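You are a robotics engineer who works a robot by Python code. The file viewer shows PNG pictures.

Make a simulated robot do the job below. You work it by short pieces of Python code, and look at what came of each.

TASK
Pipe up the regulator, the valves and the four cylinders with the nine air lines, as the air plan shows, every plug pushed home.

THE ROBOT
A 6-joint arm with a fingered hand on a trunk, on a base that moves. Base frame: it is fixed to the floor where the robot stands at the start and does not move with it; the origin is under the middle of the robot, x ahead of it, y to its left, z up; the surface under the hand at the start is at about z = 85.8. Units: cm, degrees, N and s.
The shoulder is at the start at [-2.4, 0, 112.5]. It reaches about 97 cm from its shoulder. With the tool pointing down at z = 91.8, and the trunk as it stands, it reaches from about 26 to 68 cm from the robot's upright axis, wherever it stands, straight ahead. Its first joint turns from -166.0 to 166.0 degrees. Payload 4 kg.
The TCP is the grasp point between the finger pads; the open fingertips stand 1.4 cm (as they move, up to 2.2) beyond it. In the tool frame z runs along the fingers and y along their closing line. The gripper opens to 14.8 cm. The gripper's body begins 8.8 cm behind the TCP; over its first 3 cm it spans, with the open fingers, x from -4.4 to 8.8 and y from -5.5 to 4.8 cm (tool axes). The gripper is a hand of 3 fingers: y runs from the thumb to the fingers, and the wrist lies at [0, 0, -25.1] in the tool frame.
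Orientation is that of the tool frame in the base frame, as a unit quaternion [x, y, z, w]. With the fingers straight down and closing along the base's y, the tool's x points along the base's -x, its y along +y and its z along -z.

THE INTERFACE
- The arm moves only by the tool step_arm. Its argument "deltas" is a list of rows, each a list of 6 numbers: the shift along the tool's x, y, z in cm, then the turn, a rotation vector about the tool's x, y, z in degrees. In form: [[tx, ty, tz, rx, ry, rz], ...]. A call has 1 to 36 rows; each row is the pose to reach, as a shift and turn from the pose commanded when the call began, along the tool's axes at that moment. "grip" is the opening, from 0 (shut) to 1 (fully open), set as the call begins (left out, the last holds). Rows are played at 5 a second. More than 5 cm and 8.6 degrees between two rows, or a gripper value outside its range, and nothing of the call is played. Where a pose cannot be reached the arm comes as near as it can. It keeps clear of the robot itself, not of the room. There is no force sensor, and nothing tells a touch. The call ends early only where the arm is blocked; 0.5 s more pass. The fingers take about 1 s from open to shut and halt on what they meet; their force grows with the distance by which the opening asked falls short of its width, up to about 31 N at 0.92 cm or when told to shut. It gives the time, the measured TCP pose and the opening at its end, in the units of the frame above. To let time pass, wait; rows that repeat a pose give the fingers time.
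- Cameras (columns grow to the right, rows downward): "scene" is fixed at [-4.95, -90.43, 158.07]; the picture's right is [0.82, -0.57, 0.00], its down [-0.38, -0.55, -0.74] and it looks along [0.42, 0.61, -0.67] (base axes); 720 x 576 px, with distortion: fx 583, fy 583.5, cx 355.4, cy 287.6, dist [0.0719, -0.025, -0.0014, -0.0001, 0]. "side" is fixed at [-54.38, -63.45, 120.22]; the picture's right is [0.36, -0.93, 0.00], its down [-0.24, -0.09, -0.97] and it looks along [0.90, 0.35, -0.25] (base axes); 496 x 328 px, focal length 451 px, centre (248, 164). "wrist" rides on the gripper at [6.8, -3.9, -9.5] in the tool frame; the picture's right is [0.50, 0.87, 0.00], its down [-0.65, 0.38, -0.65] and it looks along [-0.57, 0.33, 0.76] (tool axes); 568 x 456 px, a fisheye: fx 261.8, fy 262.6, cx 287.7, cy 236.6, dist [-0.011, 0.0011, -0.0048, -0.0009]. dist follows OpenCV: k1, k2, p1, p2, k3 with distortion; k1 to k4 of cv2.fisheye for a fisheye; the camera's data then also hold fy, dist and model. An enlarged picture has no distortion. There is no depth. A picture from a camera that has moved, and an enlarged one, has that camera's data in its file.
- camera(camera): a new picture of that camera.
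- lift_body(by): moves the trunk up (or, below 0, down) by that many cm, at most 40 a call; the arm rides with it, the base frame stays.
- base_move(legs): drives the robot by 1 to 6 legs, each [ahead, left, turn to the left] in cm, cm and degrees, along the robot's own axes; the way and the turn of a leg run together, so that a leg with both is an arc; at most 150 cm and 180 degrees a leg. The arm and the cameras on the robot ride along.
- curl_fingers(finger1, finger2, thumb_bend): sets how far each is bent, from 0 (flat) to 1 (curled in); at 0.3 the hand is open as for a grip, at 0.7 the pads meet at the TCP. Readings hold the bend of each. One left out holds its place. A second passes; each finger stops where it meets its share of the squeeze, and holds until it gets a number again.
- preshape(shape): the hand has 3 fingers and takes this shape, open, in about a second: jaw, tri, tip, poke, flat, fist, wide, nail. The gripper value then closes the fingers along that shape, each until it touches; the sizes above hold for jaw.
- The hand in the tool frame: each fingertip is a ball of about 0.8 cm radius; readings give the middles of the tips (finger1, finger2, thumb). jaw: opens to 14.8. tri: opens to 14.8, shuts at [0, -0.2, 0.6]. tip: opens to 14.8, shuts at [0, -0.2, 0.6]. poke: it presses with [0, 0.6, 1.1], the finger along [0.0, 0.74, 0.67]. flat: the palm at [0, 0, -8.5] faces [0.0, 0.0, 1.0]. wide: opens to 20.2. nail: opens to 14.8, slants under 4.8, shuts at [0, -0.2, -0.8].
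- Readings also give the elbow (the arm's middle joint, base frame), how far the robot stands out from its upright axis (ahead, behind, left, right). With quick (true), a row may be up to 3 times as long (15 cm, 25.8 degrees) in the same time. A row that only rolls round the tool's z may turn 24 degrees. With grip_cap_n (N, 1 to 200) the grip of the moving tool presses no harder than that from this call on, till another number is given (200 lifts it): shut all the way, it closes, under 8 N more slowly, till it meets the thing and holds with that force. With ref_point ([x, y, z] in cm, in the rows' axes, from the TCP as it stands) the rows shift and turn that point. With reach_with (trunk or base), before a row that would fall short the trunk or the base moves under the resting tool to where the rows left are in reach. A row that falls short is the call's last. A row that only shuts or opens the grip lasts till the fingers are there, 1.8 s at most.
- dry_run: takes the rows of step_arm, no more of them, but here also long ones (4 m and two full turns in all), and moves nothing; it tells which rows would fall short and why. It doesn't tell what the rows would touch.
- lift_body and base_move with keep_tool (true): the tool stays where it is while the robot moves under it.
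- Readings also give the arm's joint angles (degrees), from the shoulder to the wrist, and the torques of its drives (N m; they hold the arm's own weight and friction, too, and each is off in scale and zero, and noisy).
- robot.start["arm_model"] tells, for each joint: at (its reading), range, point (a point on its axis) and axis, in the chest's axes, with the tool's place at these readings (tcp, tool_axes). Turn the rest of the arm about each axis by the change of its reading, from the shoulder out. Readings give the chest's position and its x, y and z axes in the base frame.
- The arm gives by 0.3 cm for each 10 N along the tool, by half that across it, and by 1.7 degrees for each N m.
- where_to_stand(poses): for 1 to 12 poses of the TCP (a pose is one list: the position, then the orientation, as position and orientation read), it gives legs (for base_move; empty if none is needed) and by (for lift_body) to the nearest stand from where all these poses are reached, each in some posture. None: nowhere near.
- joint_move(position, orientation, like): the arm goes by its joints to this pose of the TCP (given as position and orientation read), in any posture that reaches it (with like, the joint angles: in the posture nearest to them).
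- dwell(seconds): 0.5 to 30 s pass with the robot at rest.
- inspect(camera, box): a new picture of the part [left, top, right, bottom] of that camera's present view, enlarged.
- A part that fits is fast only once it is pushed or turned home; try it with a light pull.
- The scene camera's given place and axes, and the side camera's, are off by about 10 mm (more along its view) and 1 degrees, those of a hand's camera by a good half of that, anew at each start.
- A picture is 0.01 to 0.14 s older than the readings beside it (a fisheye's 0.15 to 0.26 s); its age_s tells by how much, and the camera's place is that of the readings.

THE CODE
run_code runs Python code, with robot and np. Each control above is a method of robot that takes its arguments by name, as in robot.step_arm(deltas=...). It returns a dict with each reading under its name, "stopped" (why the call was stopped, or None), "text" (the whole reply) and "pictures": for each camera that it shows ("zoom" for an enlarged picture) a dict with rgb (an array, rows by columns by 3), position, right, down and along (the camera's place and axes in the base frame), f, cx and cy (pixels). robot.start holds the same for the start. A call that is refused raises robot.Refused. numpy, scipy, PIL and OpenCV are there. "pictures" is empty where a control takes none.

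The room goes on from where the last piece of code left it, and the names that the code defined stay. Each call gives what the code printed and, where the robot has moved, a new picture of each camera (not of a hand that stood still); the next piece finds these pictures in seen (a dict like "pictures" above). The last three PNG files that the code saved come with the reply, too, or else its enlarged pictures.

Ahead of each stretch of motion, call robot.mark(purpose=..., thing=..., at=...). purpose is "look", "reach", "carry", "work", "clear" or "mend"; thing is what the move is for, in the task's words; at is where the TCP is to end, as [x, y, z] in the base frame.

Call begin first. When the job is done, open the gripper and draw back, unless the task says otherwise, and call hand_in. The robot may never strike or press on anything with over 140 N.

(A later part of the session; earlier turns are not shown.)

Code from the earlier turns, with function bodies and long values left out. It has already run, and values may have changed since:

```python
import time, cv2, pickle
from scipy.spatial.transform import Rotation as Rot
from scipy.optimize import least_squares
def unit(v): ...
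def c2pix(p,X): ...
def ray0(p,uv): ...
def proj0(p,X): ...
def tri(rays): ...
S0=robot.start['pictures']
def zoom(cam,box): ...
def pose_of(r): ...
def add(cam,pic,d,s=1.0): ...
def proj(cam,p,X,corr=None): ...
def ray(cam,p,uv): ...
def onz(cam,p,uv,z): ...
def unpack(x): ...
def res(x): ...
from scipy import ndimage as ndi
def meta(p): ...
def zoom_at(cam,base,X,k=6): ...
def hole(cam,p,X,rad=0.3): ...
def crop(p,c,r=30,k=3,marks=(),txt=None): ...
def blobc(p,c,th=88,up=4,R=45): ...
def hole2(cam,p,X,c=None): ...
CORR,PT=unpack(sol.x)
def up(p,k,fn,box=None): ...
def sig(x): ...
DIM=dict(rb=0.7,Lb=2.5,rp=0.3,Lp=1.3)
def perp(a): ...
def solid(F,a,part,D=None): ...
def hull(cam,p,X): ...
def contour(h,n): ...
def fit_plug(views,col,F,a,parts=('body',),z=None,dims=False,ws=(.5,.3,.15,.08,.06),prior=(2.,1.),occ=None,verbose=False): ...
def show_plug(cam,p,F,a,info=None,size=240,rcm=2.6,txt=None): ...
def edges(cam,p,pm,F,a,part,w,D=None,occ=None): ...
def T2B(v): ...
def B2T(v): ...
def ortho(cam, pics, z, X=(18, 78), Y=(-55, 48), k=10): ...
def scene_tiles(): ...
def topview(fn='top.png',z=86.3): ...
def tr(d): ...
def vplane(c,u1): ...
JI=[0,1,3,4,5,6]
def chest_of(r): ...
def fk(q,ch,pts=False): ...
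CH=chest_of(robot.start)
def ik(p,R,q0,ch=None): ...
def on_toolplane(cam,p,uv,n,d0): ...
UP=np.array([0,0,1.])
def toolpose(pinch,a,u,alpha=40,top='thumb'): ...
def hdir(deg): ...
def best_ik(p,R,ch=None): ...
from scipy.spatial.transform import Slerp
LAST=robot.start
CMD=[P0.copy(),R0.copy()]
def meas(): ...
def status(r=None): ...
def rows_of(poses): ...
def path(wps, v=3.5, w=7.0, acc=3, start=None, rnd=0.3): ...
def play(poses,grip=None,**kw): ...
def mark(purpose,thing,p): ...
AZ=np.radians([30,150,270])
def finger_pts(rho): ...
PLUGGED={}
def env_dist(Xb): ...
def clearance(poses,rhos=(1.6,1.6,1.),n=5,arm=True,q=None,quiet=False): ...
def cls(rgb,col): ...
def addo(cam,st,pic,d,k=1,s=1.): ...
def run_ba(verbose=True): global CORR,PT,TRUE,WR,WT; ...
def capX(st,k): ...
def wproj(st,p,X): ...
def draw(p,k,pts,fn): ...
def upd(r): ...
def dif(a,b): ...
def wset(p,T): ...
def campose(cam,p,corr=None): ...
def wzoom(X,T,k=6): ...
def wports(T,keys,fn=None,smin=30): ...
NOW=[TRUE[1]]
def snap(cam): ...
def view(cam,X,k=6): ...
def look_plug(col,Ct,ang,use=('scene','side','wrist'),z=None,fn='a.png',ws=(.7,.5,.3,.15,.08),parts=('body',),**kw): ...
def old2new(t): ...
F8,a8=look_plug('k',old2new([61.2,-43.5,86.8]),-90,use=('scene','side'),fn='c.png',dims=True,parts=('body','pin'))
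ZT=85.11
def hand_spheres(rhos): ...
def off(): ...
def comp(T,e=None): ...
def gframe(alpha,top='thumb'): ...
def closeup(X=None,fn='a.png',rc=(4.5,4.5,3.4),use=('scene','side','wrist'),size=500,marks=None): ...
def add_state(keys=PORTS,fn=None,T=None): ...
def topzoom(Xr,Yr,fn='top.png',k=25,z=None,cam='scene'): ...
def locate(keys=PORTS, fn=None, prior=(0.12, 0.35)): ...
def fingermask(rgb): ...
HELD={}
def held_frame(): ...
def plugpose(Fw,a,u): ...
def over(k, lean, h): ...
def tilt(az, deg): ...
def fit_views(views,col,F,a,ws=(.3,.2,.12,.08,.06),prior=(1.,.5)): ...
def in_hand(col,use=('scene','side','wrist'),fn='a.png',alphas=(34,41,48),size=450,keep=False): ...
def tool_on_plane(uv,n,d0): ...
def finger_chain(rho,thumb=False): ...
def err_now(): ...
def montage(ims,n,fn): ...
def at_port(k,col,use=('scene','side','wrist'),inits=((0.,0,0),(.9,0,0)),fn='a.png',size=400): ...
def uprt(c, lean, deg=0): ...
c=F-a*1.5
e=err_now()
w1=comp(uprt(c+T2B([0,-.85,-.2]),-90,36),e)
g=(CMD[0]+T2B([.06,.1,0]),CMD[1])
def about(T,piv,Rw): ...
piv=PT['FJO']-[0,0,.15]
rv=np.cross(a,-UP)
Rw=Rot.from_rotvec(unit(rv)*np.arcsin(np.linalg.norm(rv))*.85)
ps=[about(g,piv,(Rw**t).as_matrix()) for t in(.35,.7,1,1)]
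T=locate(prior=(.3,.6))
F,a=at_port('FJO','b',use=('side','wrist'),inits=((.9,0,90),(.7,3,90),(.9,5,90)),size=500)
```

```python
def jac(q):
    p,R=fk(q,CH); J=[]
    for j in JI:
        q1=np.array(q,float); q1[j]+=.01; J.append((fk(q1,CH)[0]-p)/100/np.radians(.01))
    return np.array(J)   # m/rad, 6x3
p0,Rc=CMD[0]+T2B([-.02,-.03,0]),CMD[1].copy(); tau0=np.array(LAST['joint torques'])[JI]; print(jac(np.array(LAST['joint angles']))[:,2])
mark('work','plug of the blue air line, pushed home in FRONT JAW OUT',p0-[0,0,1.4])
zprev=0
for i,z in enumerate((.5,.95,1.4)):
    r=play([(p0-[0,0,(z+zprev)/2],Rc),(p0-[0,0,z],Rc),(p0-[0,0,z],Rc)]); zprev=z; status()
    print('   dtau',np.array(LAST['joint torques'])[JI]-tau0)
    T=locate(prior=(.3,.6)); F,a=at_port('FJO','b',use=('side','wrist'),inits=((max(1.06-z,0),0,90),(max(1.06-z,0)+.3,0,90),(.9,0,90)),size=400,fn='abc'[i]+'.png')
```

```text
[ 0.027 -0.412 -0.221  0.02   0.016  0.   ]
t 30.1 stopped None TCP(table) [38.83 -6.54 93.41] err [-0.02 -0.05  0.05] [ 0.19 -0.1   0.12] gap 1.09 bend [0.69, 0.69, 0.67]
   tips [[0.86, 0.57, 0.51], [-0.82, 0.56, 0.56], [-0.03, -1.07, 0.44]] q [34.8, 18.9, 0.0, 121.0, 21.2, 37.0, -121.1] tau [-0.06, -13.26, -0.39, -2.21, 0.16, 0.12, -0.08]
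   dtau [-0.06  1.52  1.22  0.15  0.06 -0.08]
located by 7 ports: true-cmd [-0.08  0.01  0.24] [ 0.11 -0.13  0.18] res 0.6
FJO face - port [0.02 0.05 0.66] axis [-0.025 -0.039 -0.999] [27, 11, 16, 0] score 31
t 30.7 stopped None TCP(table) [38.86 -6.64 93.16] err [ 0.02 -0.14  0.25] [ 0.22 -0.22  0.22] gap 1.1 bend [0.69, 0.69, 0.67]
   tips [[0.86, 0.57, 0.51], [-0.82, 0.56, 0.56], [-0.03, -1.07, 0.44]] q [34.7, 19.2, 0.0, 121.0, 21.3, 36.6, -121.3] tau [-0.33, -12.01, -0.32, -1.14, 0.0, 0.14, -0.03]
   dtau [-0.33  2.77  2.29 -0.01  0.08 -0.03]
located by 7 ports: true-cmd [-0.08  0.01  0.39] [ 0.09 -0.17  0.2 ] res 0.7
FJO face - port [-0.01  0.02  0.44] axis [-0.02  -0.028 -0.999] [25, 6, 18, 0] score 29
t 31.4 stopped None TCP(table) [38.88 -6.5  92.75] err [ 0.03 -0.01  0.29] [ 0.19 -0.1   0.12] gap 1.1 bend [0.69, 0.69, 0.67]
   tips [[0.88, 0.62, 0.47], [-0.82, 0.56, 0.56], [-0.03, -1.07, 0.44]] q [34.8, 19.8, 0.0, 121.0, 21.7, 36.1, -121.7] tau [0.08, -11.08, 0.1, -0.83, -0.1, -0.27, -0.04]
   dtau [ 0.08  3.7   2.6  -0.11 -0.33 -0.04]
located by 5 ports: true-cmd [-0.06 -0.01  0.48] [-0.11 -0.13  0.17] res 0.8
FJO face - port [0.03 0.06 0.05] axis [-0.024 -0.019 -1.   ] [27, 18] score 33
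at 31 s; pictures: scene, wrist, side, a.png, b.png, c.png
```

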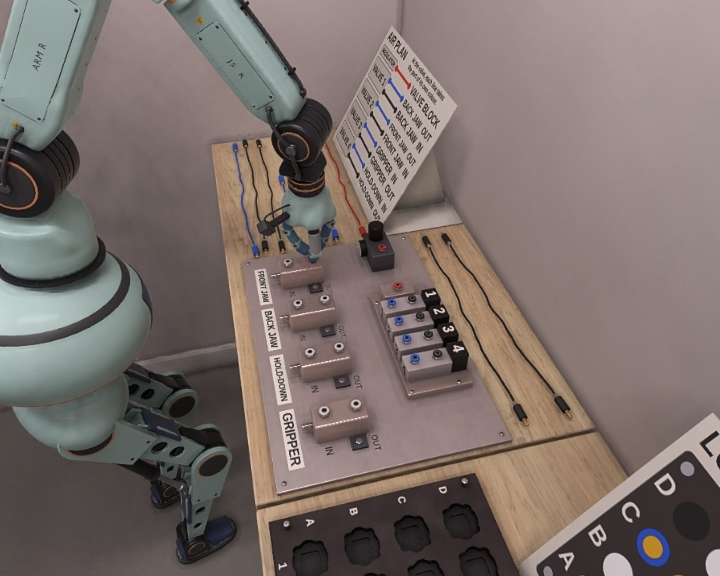

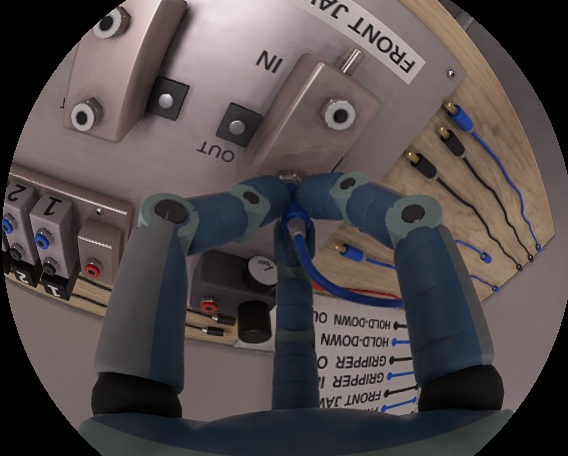

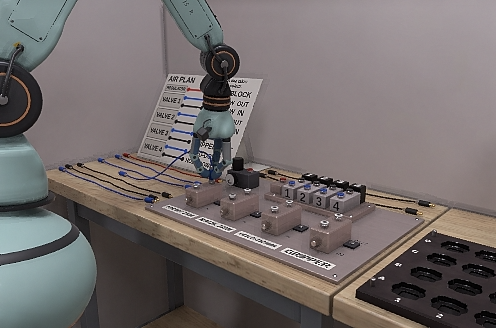

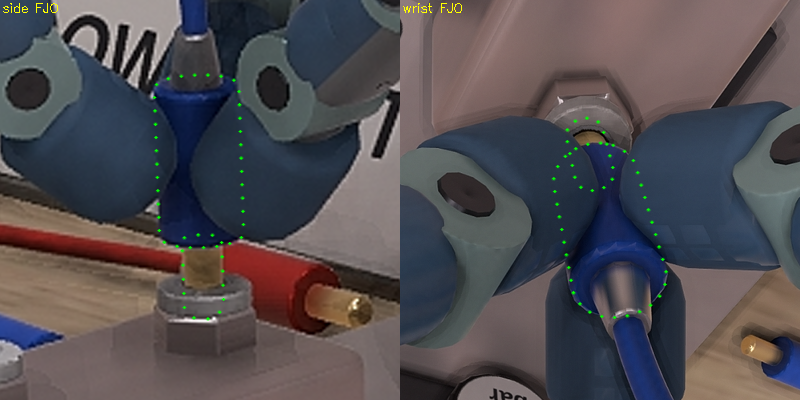

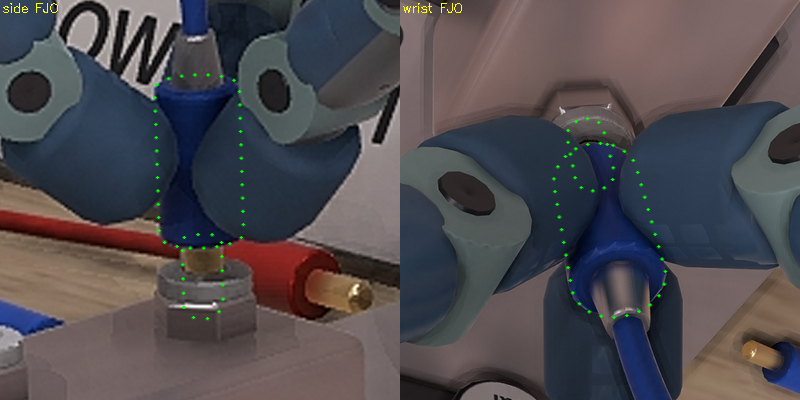

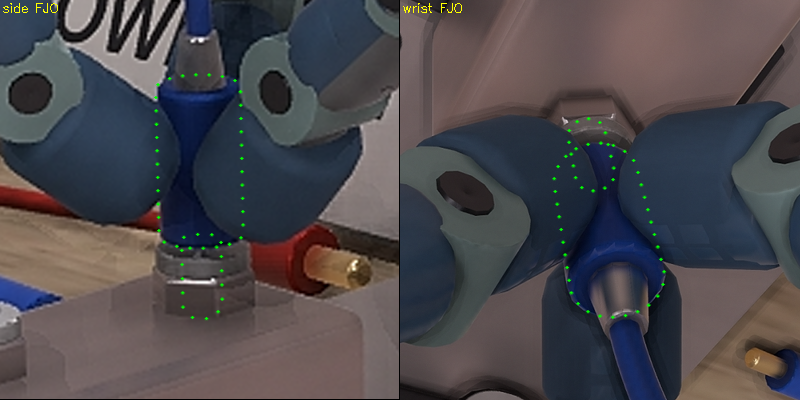

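```python
r=play([(p0-[0,0,1.75],Rc)]*3); status(); print('   dtau',np.array(LAST['joint torques'])[JI]-tau0)
T=locate(prior=(.5,.6)); F,a=at_port('FJO','b',use=('side','wrist'),inits=((0,0,90),(.15,0,90)),size=400,fn='a.png')
mark('work','plug in FRONT JAW OUT, light pull',p0-[0,0,.75])
r=play([(p0-[0,0,1.2],Rc)]+[(p0-[0,0,.75],Rc)]*3); status(); print('   dtau',np.array(LAST['joint torques'])[JI]-tau0)
T=locate(prior=(.5,.6)); F,a=at_port('FJO','b',use=('side','wrist'),inits=((0,0,90),(.15,0,90)),size=400,fn='b.png')
```

```text
t 32.1 stopped None TCP(table) [38.82 -6.48 92.6 ] err [-0.03  0.01  0.49] [ 0.01 -0.37  0.1 ] gap 1.07 bend [0.7, 0.69, 0.67]
   tips [[0.88, 0.59, 0.49], [-0.82, 0.56, 0.56], [-0.03, -1.07, 0.44]] q [34.7, 20.0, 0.0, 121.0, 21.8, 35.8, -121.7] tau [-0.41, -9.09, -0.04, 0.14, -0.14, -0.39, 0.01]
   dtau [-0.41  5.69  3.57 -0.15 -0.45  0.01]
located by 5 ports: true-cmd [-0.04  0.01  0.54] [-0.07 -0.22  0.15] res 0.8
FJO face - port [-0.01  0.02 -0.06] axis [ 0.004  0.004 -1.   ] [27, 18] score 30
t 33.0 stopped None TCP(table) [38.95 -6.63 92.7 ] err [ 0.1  -0.13 -0.41] [0.17 0.01 0.13] gap 1.04 bend [0.69, 0.69, 0.67]
   tips [[0.87, 0.48, 0.59], [-0.82, 0.56, 0.56], [-0.01, -1.09, 0.6]] q [34.6, 19.8, 0.0, 120.8, 21.4, 36.4, -121.3] tau [0.09, -18.85, -0.2, -6.37, 0.51, -0.42, -0.03]
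   dtau [ 0.09 -4.07 -2.94  0.5  -0.48 -0.03]
located by 7 ports: true-cmd [-0.    0.02 -0.29] [0.14 0.09 0.18] res 0.8
FJO face - port [ 0.03 -0.01 -0.08] axis [-0.021 -0.005 -1.   ] [29, 18] score 35
at 33 s; pictures: scene, wrist, side, a.png, b.png
```

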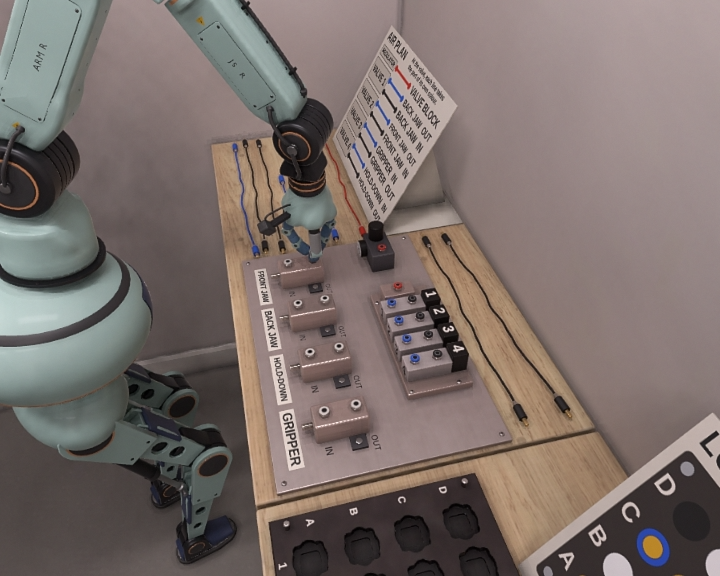

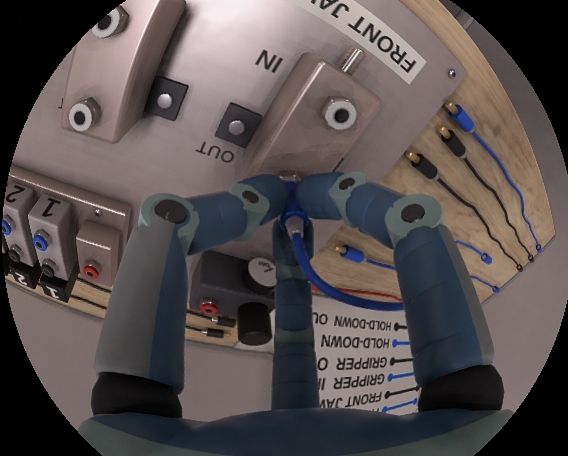

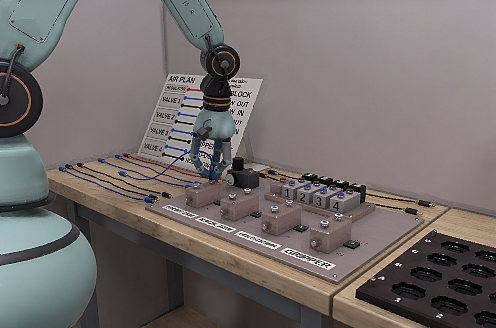

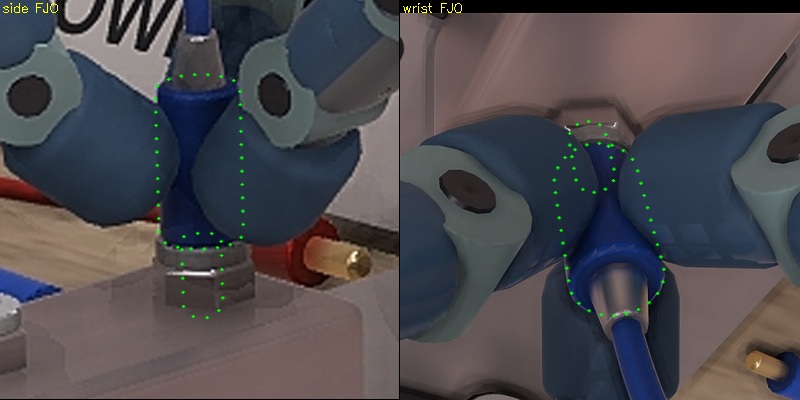

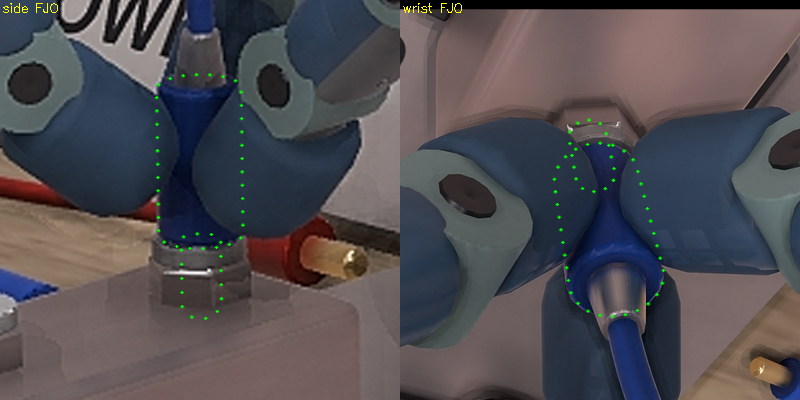

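```python
PLUGGED['FJO']='b'
print(B2T(onz('side',S0['side'],(135,178.5),ZT+.63)), B2T(onz('wrist',snap('wrist'),(486,257),ZT+.63)))
c0=B2T(onz('wrist',snap('wrist'),(486,257),ZT+.63))
z=zoom('side',[60,120,250,215]); up(z,2,'b.png')
F,a=look_plug('b',c0,90,use=('side','wrist'),z=ZT+.63,ws=(1.2,.8,.5,.3,.15,.08))
```

```text
[37.531 22.743 85.74 ] [37.676 28.467 85.74 ]
front [37.85 30.37 85.77] dir 90.1 pitch 0.6 [45, 60] 0.28
at 33 s; pictures: b.png, a.png
```

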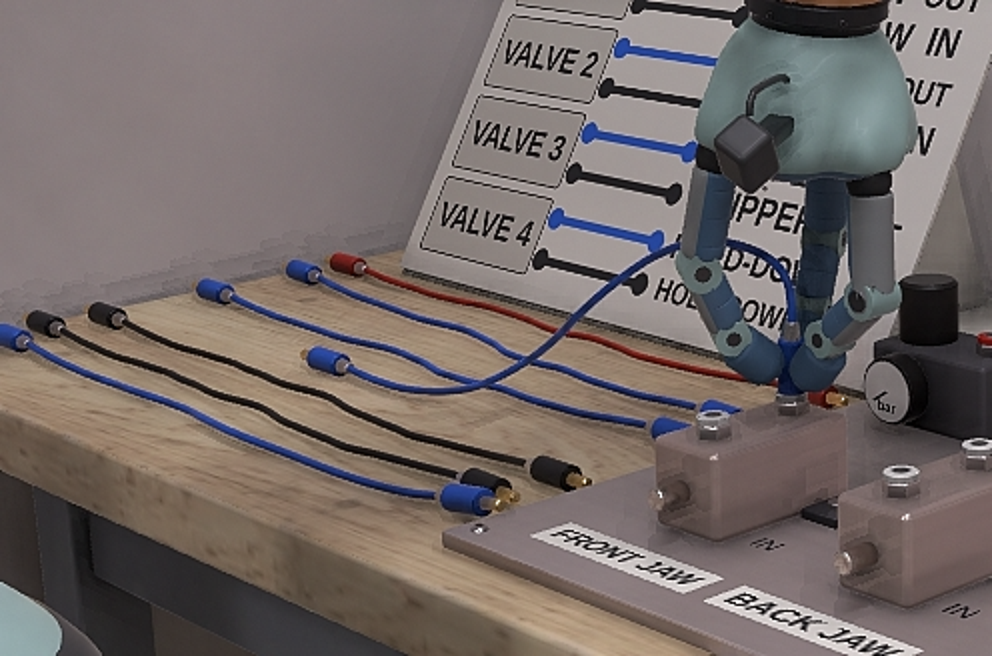

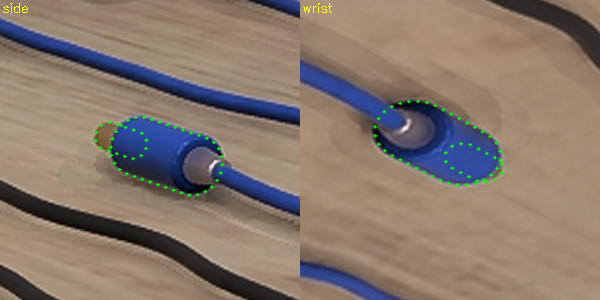

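```python
def ori(thumb_az,lean=0,deg=0):
    y=-hdir(thumb_az); z=-UP; R=np.array([np.cross(y,z),y,z]).T
    return Rot.from_rotvec(np.cross(UP,hdir(lean))*np.radians(deg)).as_matrix()@R
def grasp_pose(F,a,alpha=42,back=1.9,press=.14,top='thumb',z=None):
    a=unit(a*[1,1,0]); pin=F-a*back; pin[2]=(ZT if z is None else z)+.8-press
    return toolpose(pin,a,UP,alpha,top)
g=grasp_pose(F,a); print(np.degrees(Rot.from_matrix(ori(90,-90,48).T@g[1]).magnitude()))
w0=(CMD[0]+[0,0,2.5],CMD[1]); w1=(T2B([38.8,-5.5,102.5]),ori(-100,-90,5)); w2=(T2B([38.3,12,103]),ori(-190,-90,22)); w3=(g[0]+T2B([0,-1,4.5]),ori(-265,-90,46)); w4=(g[0]+[0,0,2.2],g[1])
ps=path([w0,w1,w2,w3,w4,g],v=3.2,w=8); clearance(ps,(2.1,)*3)
mark('clear','plug in FRONT JAW OUT',w1[0]); r=play(ps[:5],grip=2.7/14.8)
mark('reach','other plug of the blue air line',g[0]); r=play(ps[5:]+[g]); status()
E1=(np.zeros(3),np.eye(3)); T=locate(prior=(.2,.4))
def straddle(col,F,a,use=('scene','side','wrist'),fn='a.png',z=None):
    T=NOW[0]; views=[(cam,view(cam,F-a*1.2)) for cam in use]
    F,a,inf=fit_plug(views,col,F,a,parts=('body',),ws=(.4,.25,.12,.08),occ=[fingermask(p['rgb']) for c,p in views],prior=(.3,.1),z=z)
    tips=T[0]+np.array(LAST['fingertips'])@T[1].T; rel=tips-F; x=unit(np.cross(a,UP)); t=B2T(a)
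    print('plug',B2T(F).round(2),'dir %.1f pitch %.1f'%(np.degrees(np.arctan2(t[1],t[0])),np.degrees(np.arcsin(t[2]))),inf['n'],'| tips along',(rel@a).round(2),'side',(rel@x).round(2),'up',(rel@np.cross(x,a)).round(2))
    montage([show_plug(cam,p,F,a,size=380,rcm=3.6,txt=cam) for cam,p in views],3,fn); return F,a
F,a=straddle('b',F,a)
```

```text
0.08785005848589761
29 rows; clear: [(-0.31, 'table', 'f0_0', 28), (0.67, 'plugFJO', 'f0_0', 0), (1.44, 'portFJO', 'f2_0', 0), (1.86, 'FJ', 'f2_0', 0), (2.35, 'portFJI', 'f0_0', 0)]
   ik err 0.00 qmin [   6.    8.    0.  115.   12.   38. -120.] qmax [ 35.  38.   0. 122.  92.  55.  24.] max step 10.0 end [  6.  38.   0. 120.  92.  47.  20.]
t 39.9 stopped None TCP(table) [37.9  28.45 86.86] err [ 0.05 -0.11  0.08] [-0.09 -0.23  0.26] gap 2.55 bend [0.64, 0.64, 0.63]
   tips [[1.79, 0.88, 0.45], [-1.75, 0.89, 0.45], [0.0, -2.15, 0.6]] q [6.0, 37.7, 0.0, 120.2, 91.7, 46.6, 19.5] tau [-1.1, -17.0, -0.26, -0.33, 0.17, -0.14, -0.08]
located by 0 ports: true-cmd [0. 0. 0.] [0. 0. 0.] res None
plug [37.87 30.5  85.37] dir 94.1 pitch -8.0 [0, 8, 34] | tips along [-2.35 -2.11 -0.41] side [ 1.62 -1.92 -0.02] up [0.13 0.16 2.58]
at 40 s; pictures: scene, wrist, side, a.png
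```

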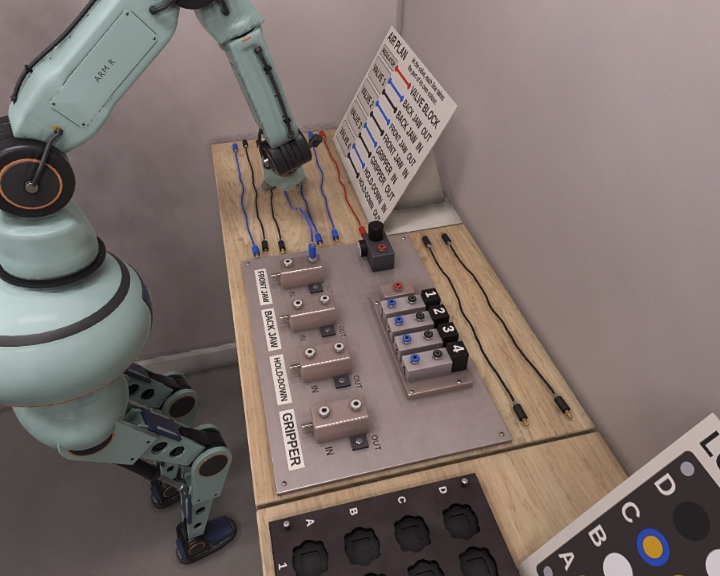

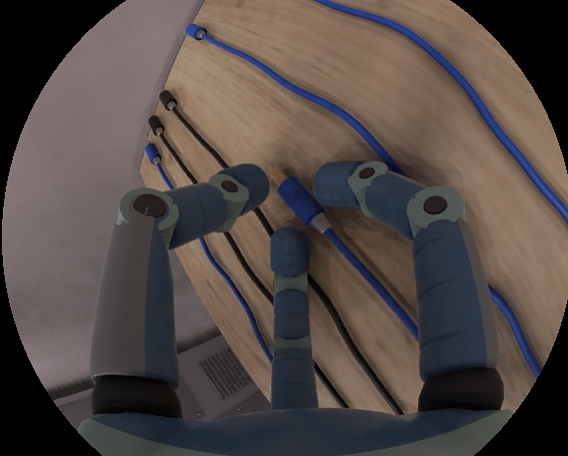

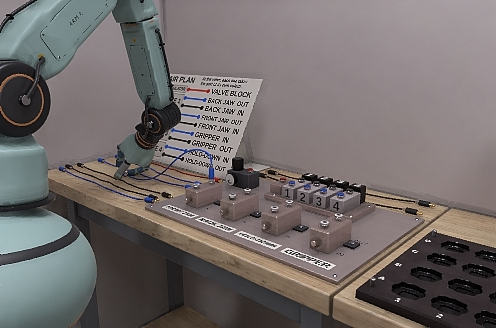

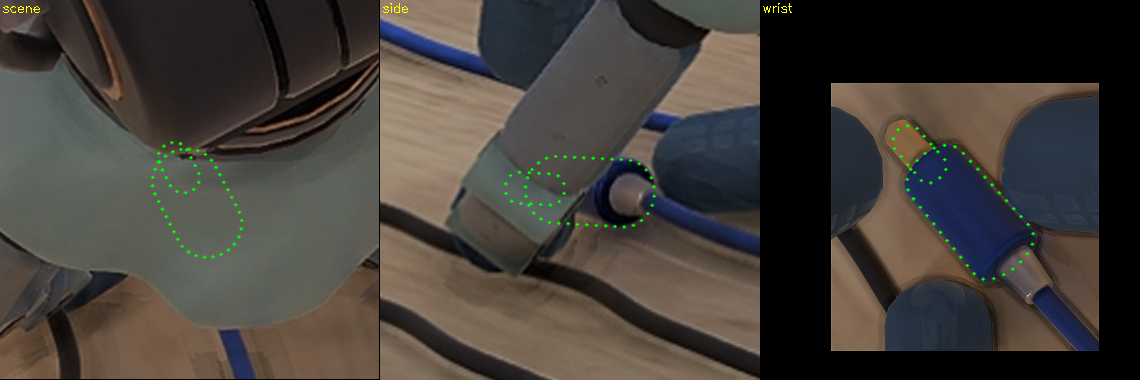

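```python
F,a=straddle('b',T2B([37.85,30.37,85.74]),hdir(90),use=('wrist',),z=ZT+.63)
r=upd(robot.curl_fingers(finger1=.8,finger2=.8,thumb_bend=.688)); status()
NOW[0]=(CMD[0],CMD[1]); closeup(use=('wrist',),fn='b.png')
```

```text
plug [37.95 30.43 85.5 ] dir 92.1 pitch -5.5 [33] | tips along [-2.2  -2.08 -0.22] side [ 1.61 -1.93 -0.11] up [0.12 0.12 2.47]
t 40.8 stopped None TCP(table) [37.86 28.61 86.82] err [0.01 0.04 0.04] [-0.09 -0.23  0.26] gap 0.59 bend [0.68, 0.68, 0.68]
   tips [[1.2, 0.54, 0.48], [-1.23, 0.45, 0.5], [0.11, -1.21, 0.57]] q [5.9, 37.9, 0.0, 120.2, 92.0, 46.6, 19.2] tau [-0.69, -19.12, -0.33, -1.09, 0.24, 0.71, -0.06]
at 41 s; pictures: scene, wrist, side, a.png, b.png
```

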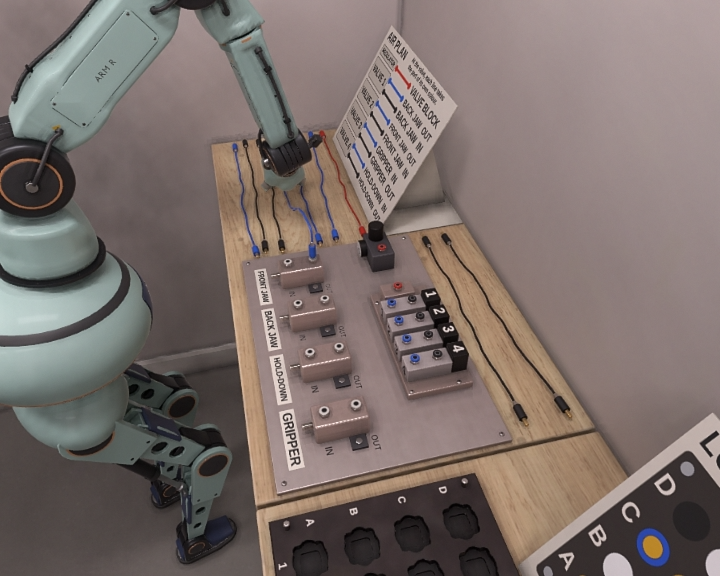

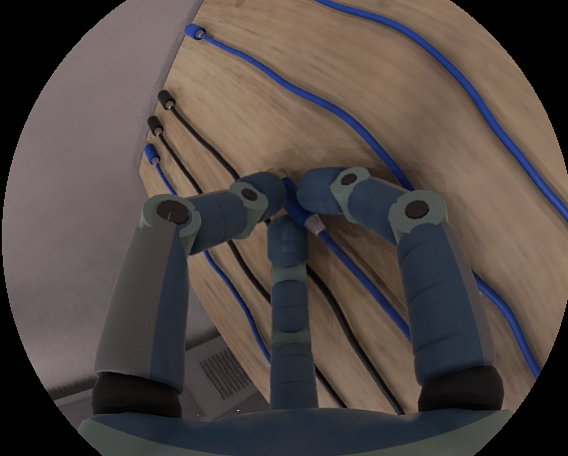

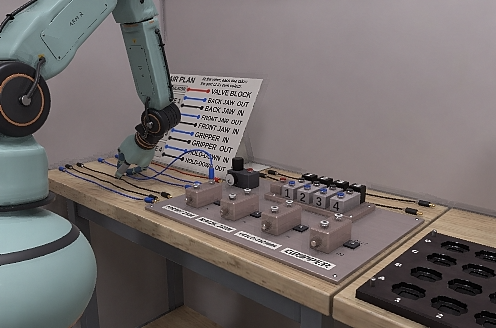

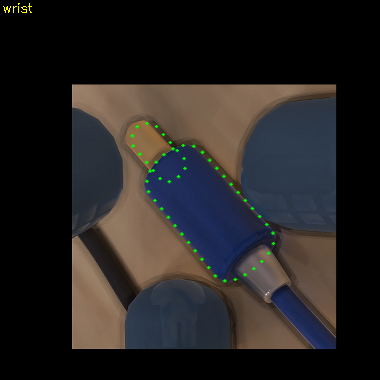

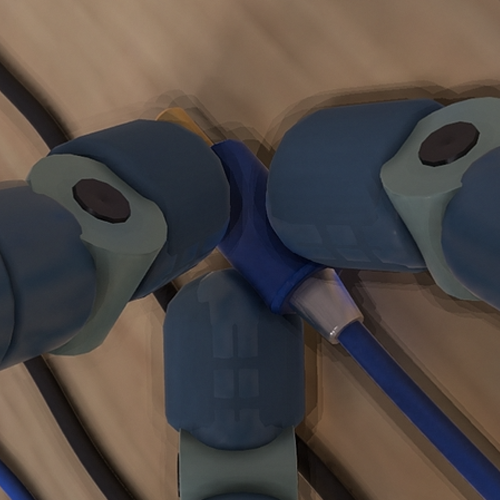

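```python
p=view('wrist',NOW[0][0]+NOW[0][1]@[0,0,1.2])
montage([p['rgb'],np.clip(p['rgb'].astype(float)*2.2,0,255).astype(np.uint8),(np.stack([cls(p['rgb'],'pin'),fingermask(p['rgb']),cls(p['rgb'],'b')],-1)*255).astype(np.uint8)],3,'a.png')
I=ndi.gaussian_filter(p['rgb'].astype(float),(1,1,0))
for r_ in (250,330): print([tuple(I[r_,c].round().astype(int).tolist()) for c in range(200,420,12)])
```

```text
[(34, 41, 50), (32, 40, 49), (32, 38, 48), (31, 38, 47), (41, 43, 51), (17, 20, 37), (29, 35, 61), (27, 34, 63), (24, 31, 57), (17, 23, 45), (34, 44, 58), (35, 46, 61), (37, 49, 65), (38, 49, 65), (38, 50, 66), (39, 51, 67), (39, 52, 68), (40, 53, 69), (40, 53, 70)]
[(34, 40, 47), (27, 39, 56), (26, 39, 63), (27, 31, 54), (27, 33, 60), (30, 37, 68), (26, 32, 65), (25, 31, 61), (21, 28, 58), (20, 29, 59), (18, 27, 57), (8, 13, 31), (30, 45, 70), (34, 48, 67), (39, 50, 65), (40, 52, 66), (42, 53, 67), (43, 53, 68), (40, 52, 65)]
at 41 s; pictures: a.png
```

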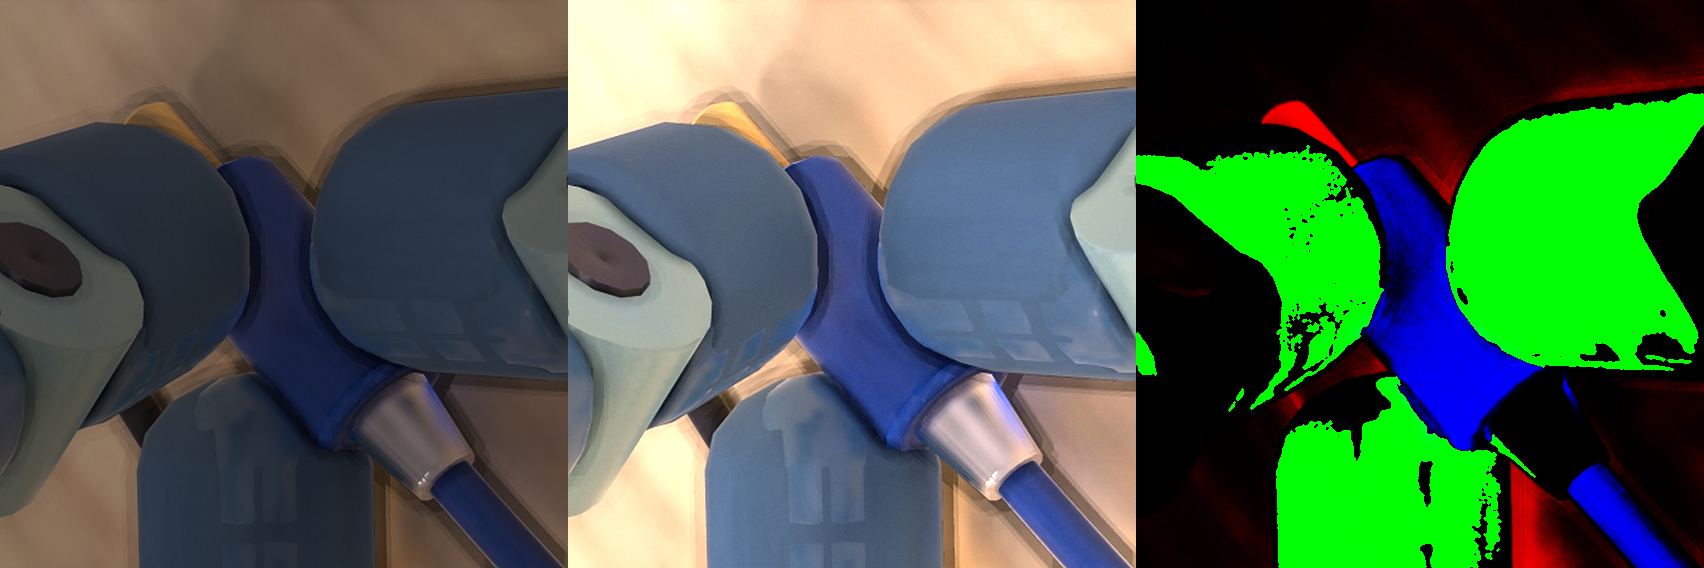

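```python
DIM.update(rk=.385,rk2=.26,Lk=.78)
_solid0=solid
def solid(F,a,part,D=None):
    D=D or DIM
    if part!='boot': return _solid0(F,a,part,D)
    e1,e2=perp(a); t=np.arange(40)*np.pi/20; C=np.outer(np.cos(t),e1)+np.outer(np.sin(t),e2)
    return np.vstack([F-a*D['Lb']+C*D['rk'],F-a*(D['Lb']+D['Lk'])+C*D['rk2']])
def hand_vis(T=None,tips=None):
    # spheres of the visible hand, base frame
    T=T or NOW[0]; tips=np.array(LAST['fingertips']) if tips is None else tips; S=[]
    for i,t in enumerate(tips):
        rad=np.array([np.cos(AZ[i]),np.sin(AZ[i]),0]); rho=t@rad; B,Pp,Dp,Tp=finger_chain(rho,i==2); v=lambda q:rad*q[0]+[0,0,q[1]]
        sh=t-v(Tp); D3=v(Dp)+sh*.6; d=unit(t-D3); dors=unit(rad-d*(rad@d))
        S+=[[*(t+dors*.17-d*s),1.02] for s in(.17,.5,.9,1.3)]+[[*(D3+(v(Pp)-D3)*s),1.] for s in np.linspace(0,1,5)]+[[*(v(Pp)+(v(B)-v(Pp))*s),1.05] for s in np.linspace(.15,1,6)]
    S+=[[0,0,-11,5.],[0,0,-16,3.6],[0,0,-21,4.5],[0,0,-25,5.5],[7.3,-4.2,-10.3,1.9]]
    S=np.array(S); S[:,:3]=T[0]+S[:,:3]@T[1].T; return S
def hidden(o,X,S,margin=.06):
    d=X-o; L=np.linalg.norm(d,axis=1); d=d/L[:,None]; c=S[:,:3]-o; t=d@c.T; m2=(c*c).sum(1)[None]-t*t; R=S[:,3]+margin
    front=t-np.sqrt(np.maximum(R**2-m2,0)); return ((m2<R**2)&(front<L[:,None]-.02)&(front>1.5)).any(1)
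def gedges(cam,p,LI,F,a,part,w,S,D=None,cut=None):
    X=solid(F,a,part,D); q=proj(cam,p,X); hi=cv2.convexHull(q.astype(np.float32),returnPoints=False)[:,0]; h=q[hi]; X3=X[hi]
    o,Rc=campose(cam,p); sc=p['f']/((F-o)@Rc)[2]
    hh=np.vstack([h,h[:1]]); X3=np.vstack([X3,X3[:1]]); L=np.r_[0,np.cumsum(np.linalg.norm(np.diff(hh,axis=0),axis=1))]
    n={'body':80,'pin':44,'boot':30}[part]; s=(np.arange(n)+.5)*L[-1]/n; P,N=contour(h,n); P3=np.stack([np.interp(s,L,X3[:,i]) for i in range(3)],1)
    ok=~hidden(o,P3,S) if S is not None else np.ones(n,bool)
    if cut is not None: ok&=P3[:,2]>cut
    for other in('body','pin','boot'):
        if other!=part:
            ho=hull(cam,p,solid(F,a,other,D)).astype(np.float32); ins=np.array([cv2.pointPolygonTest(ho,(float(x),float(y)),True) for x,y in P])>-2
            ok&=~ins
    if part=='boot': ok&=np.abs(N@unit(proj(cam,p,F)[0]-proj(cam,p,F-a)[0]))<.5
    W=max(2.5,w*sc); t=np.arange(-W-2,W+2.01,.25); Q=P[:,None]+t[None,:,None]*N[:,None]; Tn=np.c_[-N[:,1],N[:,0]]
    V=np.mean([np.stack([ndi.map_coordinates(LI[...,c],[Q[...,1]+k*Tn[:,1:],Q[...,0]+k*Tn[:,:1]],order=1,mode='nearest') for c in range(3)],-1) for k in(-1.5,0,1.5)],0)
    dV=V[:,10:]-V[:,:-10]; dm=dV.mean(2,keepdims=True); G=np.sqrt(((dV-dm)**2).sum(2)*4+dm[...,0]**2); tt=t[5:-5]
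    j=np.argmax(G*np.exp(-.5*(tt/W)**2),1); g=G[np.arange(n),j]
    off=np.array([(lambda sl:(np.maximum(G[i,sl]-.6*g[i],0)*tt[sl]).sum()/(np.maximum(G[i,sl]-.6*g[i],0).sum()+1e-9))(slice(max(jj-8,0),jj+9)) for i,jj in enumerate(j)])
    E=P+off[:,None]*N; H_,W_=LI.shape[:2]; ok&=(g>.13)&(E[:,0]>3)&(E[:,1]>3)&(E[:,0]<W_-4)&(E[:,1]<H_-4)
    return E[ok],N[ok],sc,int(ok.sum())
def refine(views,F,a,S,ws=(.14,.1,.06,.04),prior=(.4,.25),z=None,cut=None,keys=(),extra=None):
    D=dict(DIM); F0,a0=F.copy(),a.copy(); LIs=[np.log(ndi.gaussian_filter(p['rgb'].astype(float),(.7,.7,0))+14) for c,p in views]
    for w in ws:
        M=[(cam,p,pt,*gedges(cam,p,LI,F,a,pt,w,S,D,cut)[:3]) for (cam,p),LI in zip(views,LIs) for pt in('body','pin','boot')]; e1,e2=perp(a)
        def un(x): return F+x[:3],unit(a+x[3]*e1+x[4]*e2),{**D,**{k:D[k]+x[5+i] for i,k in enumerate(keys)}}
        def er(x):
            F1,a1,D1=un(x); return np.concatenate([((proj(cam,p,solid(F1,a1,pt,D1))@N.T).max(0)-(E*N).sum(1))/np.sqrt(.6+(sc*.008)**2) for cam,p,pt,E,N,sc in M if len(E)]+[np.zeros(0)])
        c=max(1.,w*20)
        def rs(x):
            F1,a1,D1=un(x); e=er(x); e=np.sign(e)*c*np.sqrt(np.log1p((e/c)**2)); r=[e,(F1-F0)/prior[0],(a1-a0)/prior[1]]
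            if z is not None: r.append(np.array([F1[2]-z,(F1-a1*2.5)[2]-z])/.01)
            if extra: r.append(extra(F1,a1))
            return np.concatenate(r)
        s_=least_squares(rs,np.zeros(5+len(keys)),x_scale=.1,max_nfev=25); e=er(s_.x); F,a,D=un(s_.x)
    return F,a,dict(score=float(np.exp(-e**2/2).sum()),n=[len(m[3]) for m in M],M=M,D=D)
def overlay(views,F,a,fn='a.png',size=420,rc=2.7,gain=1.5,txt='',extra=None):
    ims=[]
    for cam,p in views:
        c=proj(cam,p,F-a*.8)[0]; o,R=campose(cam,p); r=rc*p['f']/((F-o)@R)[2]; pp={**p,'rgb':np.clip(255*(p['rgb']/255.)**(1/gain),0,255).astype(np.uint8)}
        ims.append(crop(pp,c,r=r,k=size/2/r,marks=[(contour(hull(cam,p,solid(F,a,pt)),n)[0],(0,255,0)) for pt,n in(('body',32),('pin',14),('boot',8))]+([] if extra is None else [(proj(cam,p,extra),(255,0,0))]),txt=cam+' '+txt))
    montage(ims,3,fn)
# the boot's size from a plug that lies free
C=T2B([62.93,-43.8,85.76]); vs=[(cam,view(cam,C)) for cam in('scene','side')]
F_,a_,inf=refine(vs,F8,a8,None,keys=('rk','rk2','rb','rp','Lb','Lp')); print(B2T(F_),B2T(a_),inf['score'],inf['n'],{k:round(float(v),3) for k,v in inf['D'].items()}); overlay(vs,F_,a_,'b.png',size=350)
def in_hand(col,use=('scene','side','wrist'),fn='a.png',alphas=(38,46,54),size=420,keep=False,cut=None,alongs=(1.7,),ups=(.2,)):
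    T=NOW[0]; top=HELD.get('top','thumb'); tips=np.array(LAST['fingertips']); pair={'thumb':[0,1],'f1':[1,2],'f2':[2,0]}[top]; c0=tips[pair].mean(0)
    inits=[(c0+gframe(al,top)[0][:,1]*s-gframe(al,top)[0][:,2]*u,gframe(al,top)[0][:,1]) for al in alphas for s in alongs for u in ups]
    if keep: inits.append((HELD['F'],HELD['a']))
    views=[(cam,view(cam,T[0]+T[1]@(c0+gframe(45,top)[0][:,1]*.7),6 if cam!='wrist' else 5)) for cam in use]; occ=[fingermask(p['rgb']) for c,p in views]; S=hand_vis(); xt=gframe(45,top)[0][:,0]
    def extra(F1,a1):
        Ft,at=(F1-T[0])@T[1],a1@T[1]; rel=c0-Ft; rel=rel-at*(rel@at); return np.array([rel@xt/.05,at@xt/.06])
    best=None
    for F0,a0 in inits:
        F0,a0=T[0]+T[1]@F0,T[1]@a0
        for pre in(0,1):
            F,a=(F0,a0) if pre==0 else fit_plug(views,col,F0,a0,parts=('body','pin'),ws=(.3,.2,.1),occ=occ,prior=(.15,.08))[:2]
            F,a,inf=refine(views,F,a,S,cut=cut,extra=extra,ws=(.2,.12,.08,.05) if pre==0 else (.1,.07,.05))
            if best is None or inf['score']>best[0]: best=(inf['score'],F,a,inf)
    sc,F,a,inf=best
    Ft,at=(F-T[0])@T[1],a@T[1]; HELD.update(F=Ft,a=at,col=col,Fw=F,aw=a,views=views); G=gframe(40,top)[0]
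    rel=(tips-Ft); uu=unit(G[:,2]-at*(G[:,2]@at))
    print('in hand F',Ft.round(2),'a',at.round(3),'alpha %.1f'%np.degrees(np.arccos(at[2])),inf['n'],'score %.0f'%sc,'| tips along',(rel@at).round(2),'up',(rel@uu).round(2),'side',(rel@np.cross(at,uu)).round(2))
    print('   world tip',B2T(F+a*DIM['Lp']).round(2),'axis',B2T(a).round(3)); overlay(views,F,a,fn,size); return F,a
t0=time.time(); in_hand('b',use=('side','wrist'),alphas=(36,42,48)); print(time.time()-t0)
```

```text
[ 62.883 -44.886  85.78 ] [ 0.002 -1.    -0.003] 187.69678841572568 [62, 27, 7, 62, 31, 9] {'rb': 0.621, 'Lb': 2.393, 'rp': 0.294, 'Lp': 1.185, 'rk': 0.393, 'rk2': 0.275, 'Lk': 0.78}
in hand F [ 0.05 -0.68  1.97] a [ 0.001 -0.674  0.739] alpha 42.4 [10, 0, 1, 18, 7, 13] score 35 | tips along [-1.92 -1.85 -0.68] up [0.11 0.16 1.34] side [ 1.15 -1.28  0.06]
   world tip [37.9  31.68 85.97] axis [-0.     1.     0.007]
3.643169641494751
at 41 s; pictures: b.png, a.png
```

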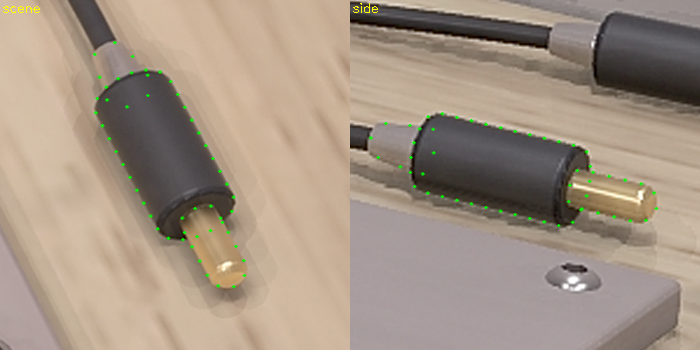

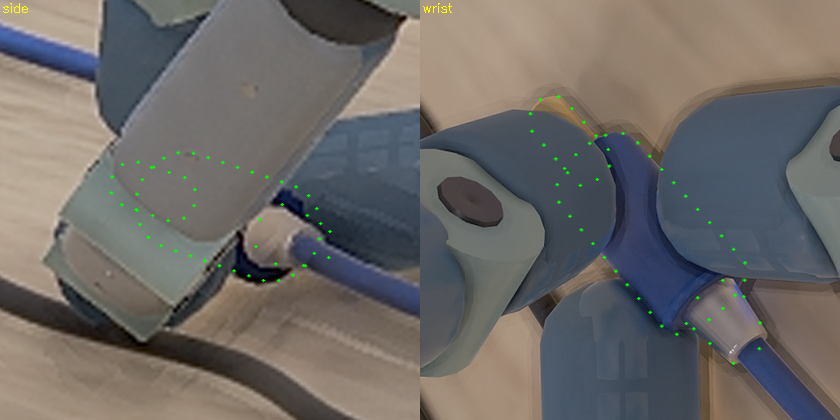

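```python
DIM.update(rb=.625,Lb=2.4,rp=.295,Lp=1.19,rk=.39,rk2=.27)
_fc1=finger_chain
RH=(1.35,1.35,1.15)
def Fw_of(T): return T[0]+T[1]@HELD['F']
def at(Ft,R): return T2B(Ft)-R@HELD['F'],R      # pose that puts the barrel's face at Ft (table axes)
def roll(R,deg): return R@Rot.from_euler('z',deg,degrees=True).as_matrix()
hov=over('V2b',-90,1.19+.9); R1=CMD[1].copy()
Rm=lambda t:Slerp([0,1],Rot.from_matrix([roll(R1,-180*t),roll(hov[1],180*(1-t))]))(t).as_matrix()
f0=B2T(Fw_of(CMD))
W=[at(f0+[0,0,2.5],R1),at([39.5,28,95],Rm(.12)),at([44.5,16,100],Rm(.55)),at([49.5,0,101],Rm(.9)),at([50,-17,99.5],Rm(1)),over('V2b',-90,4.5),hov]
ps=path(W,v=2.8,w=8); clearance(ps,RH); clearance([over('V2b',-90,0)],RH)
print([B2T(R@HELD['a']).round(1).tolist() for p,R in ps[::4]])
mark('carry','plug of the blue air line, to the blue port of VALVE 2',hov[0])
r=play(ps+[hov]); status()
T=locate(); in_hand('b',use=('side','wrist'),keep=True); print(B2T(PT['V2b']))
```

```text
35 rows; clear: [(0.43, 'table', 'f0_0', 0), (2.03, 'portV2b', 'f2_0', 34), (2.35, 'portV3b', 'f2_3', 34), (2.84, 'valves', 'f2_0', 34), (3.06, 'portV4b', 'f2_8', 34)]
   ik err 0.00 qmin [   6.   23.    0.   56.   37.   47. -140.] qmax [ 61.  58.   0. 121.  91.  95.  22.] max step 8.0 end [  61.   58.    0.   57.   37.   93. -140.]
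1 rows; clear: [(0.07, 'portV2b', 'f2_0', 0), (0.32, 'portV3b', 'f2_3', 0), (0.75, 'valves', 'f2_0', 0), (1.06, 'portV4b', 'f2_8', 0), (1.71, 'portV2k', 'f1_0', 0)]
   ik err 0.00 qmin [  61.   60.    0.   57.   37.   92. -141.] qmax [  61.   60.    0.   57.   37.   92. -141.] max step 0 end [  61.   60.    0.   57.   37.   92. -141.]
[[-0.0, 1.0, 0.0], [-0.2, 1.0, -0.0], [-0.5, 0.8, -0.2], [-0.7, 0.6, -0.5], [-0.6, 0.3, -0.7], [-0.4, 0.1, -0.9], [-0.1, 0.0, -1.0], [-0.0, 0.0, -1.0], [0.0, -0.0, -1.0]]
t 48.2 stopped None TCP(table) [ 49.56 -26.33  95.07] err [0.01 0.05 0.02] [-0.07  0.09  0.01] gap 0.55 bend [0.68, 0.68, 0.68]
   tips [[1.2, 0.54, 0.48], [-1.23, 0.45, 0.5], [0.11, -1.21, 0.57]] q [60.7, 58.0, 0.0, 57.1, 37.1, 92.7, -139.9] tau [1.41, -25.71, -0.06, -4.3, 0.5, 0.45, -0.07]
located by 6 ports: true-cmd [-0.02  0.22  0.07] [-0.09  0.31  0.06] res 0.5
in hand F [ 0.04 -0.68  2.05] a [ 0.019 -0.7    0.714] alpha 44.4 [23, 32, 6, 14, 8, 13] score 72 | tips along [-1.95 -1.92 -0.68] up [0.23 0.28 1.41] side [ 1.2  -1.23  0.09]
   world tip [ 49.46 -25.32  91.96] axis [-0.023 -0.037 -0.999]
[ 49.493 -25.545  91.05 ]
at 48 s; pictures: scene, wrist, side, a.png
```

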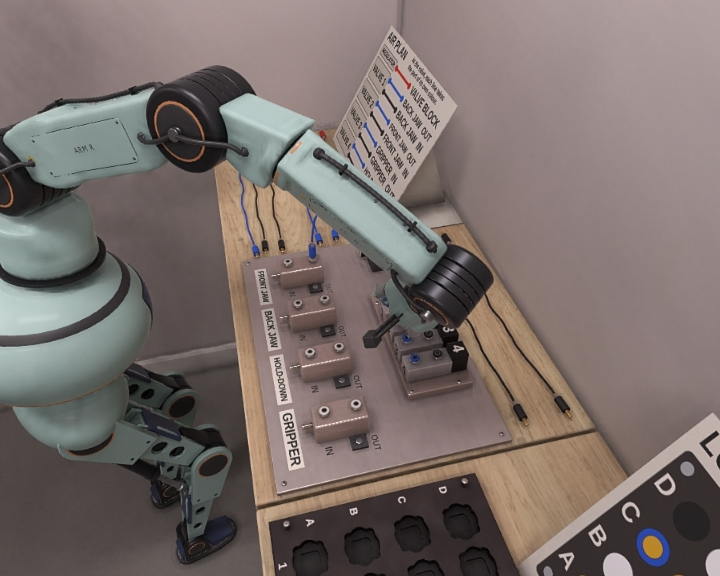

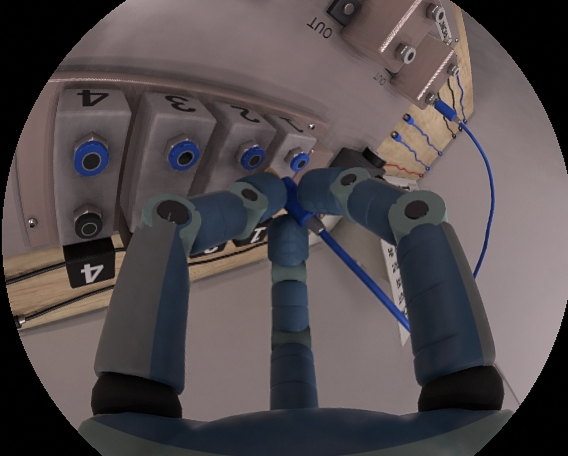

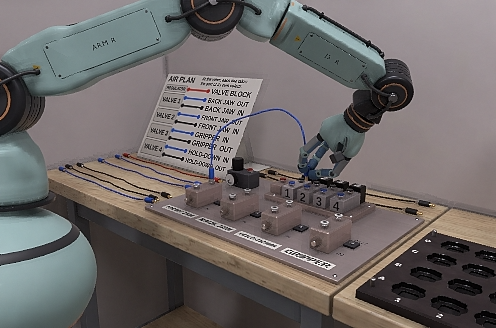

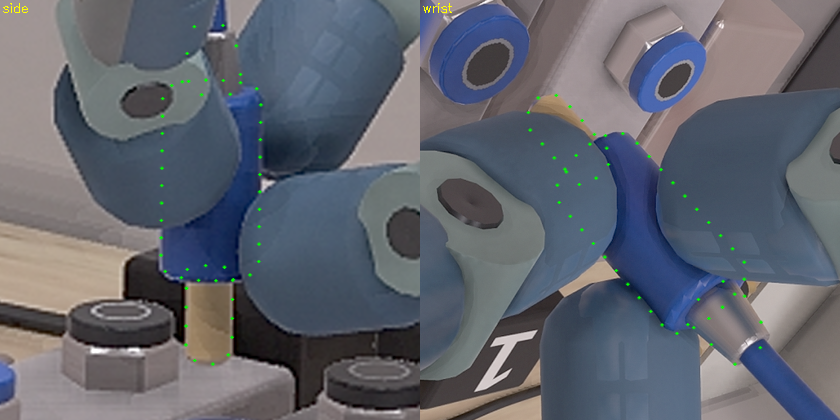

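```python
def line_up(k,gain=.7):
    # commanded pose that stands the held plug upright over port k, its face at the port's top
    Fw,aw=HELD['Fw'],HELD['aw']; tip=Fw+aw*DIM['Lp']; rv=np.cross(aw,-UP); Rw=Rot.from_rotvec(rv*gain).as_matrix()
    p,R=about((CMD[0],CMD[1]),tip,Rw); h=tip[2]-PT[k][2]
    return p+(PT[k]-tip)-[0,0,DIM['Lp']],R,h+DIM['Lp']
def enter(k,depth=.45):
    global SEAT,TAU0
    p,R,hf=line_up(k); SEAT=(p,R); TAU0=np.array(LAST['joint torques'])[JI]
    hs=[hf-.25*(hf-1.3),1.3+.35*(hf-1.3),1.3,1.05,1.19-depth,1.19-depth]
    return play([(p+[0,0,h],R) for h in hs])
def force():
    J=jac(np.array(LAST['joint angles'])); dt=np.array(LAST['joint torques'])[JI]-TAU0; w=np.array([.3,.5,.7,3,3,0])
    return B2T(-np.linalg.lstsq(J*w[:,None],dt*w,rcond=None)[0]).round(1)
mark('work','plug of the blue air line, pushed into the blue port of VALVE 2',over('V2b',-90,0)[0])
E1=err_now(); r=enter('V2b'); status(); print('force',force())
T=locate(prior=(.2,.4)); F,a=in_hand('b',use=('side','wrist'),keep=True,alphas=(44,),cut=PT['V2b'][2]+.1); print('face - port',B2T(F-PT['V2b']))
```

```text
t 49.7 stopped None TCP(table) [ 49.64 -26.82  93.84] err [ 0.11 -0.14  0.17] [ 0.2  -0.29  0.  ] gap 0.61 bend [0.68, 0.68, 0.68]
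   tips [[1.2, 0.54, 0.48], [-1.23, 0.45, 0.5], [0.11, -1.21, 0.57]] q [61.3, 60.3, 0.0, 55.7, 38.6, 93.2, -141.7] tau [1.95, -24.19, -0.25, -5.03, 0.39, 0.28, -0.02]
force [-0.2  0.5  0.9]
located by 4 ports: true-cmd [0.01 0.14 0.26] [0.05 0.03 0.05] res 0.3
in hand F [ 0.08 -0.62  2.06] a [ 0.044 -0.699  0.713] alpha 44.5 [22, 17, 6, 13, 4, 12] score 60 | tips along [-1.89 -1.92 -0.65] up [0.27 0.33 1.46] side [ 1.21 -1.22  0.07]
   world tip [ 49.47 -25.57  90.82] axis [-0.027 -0.009 -1.   ]
face - port [ 0.008 -0.014  0.96 ]
at 50 s; pictures: scene, wrist, side, a.png
```

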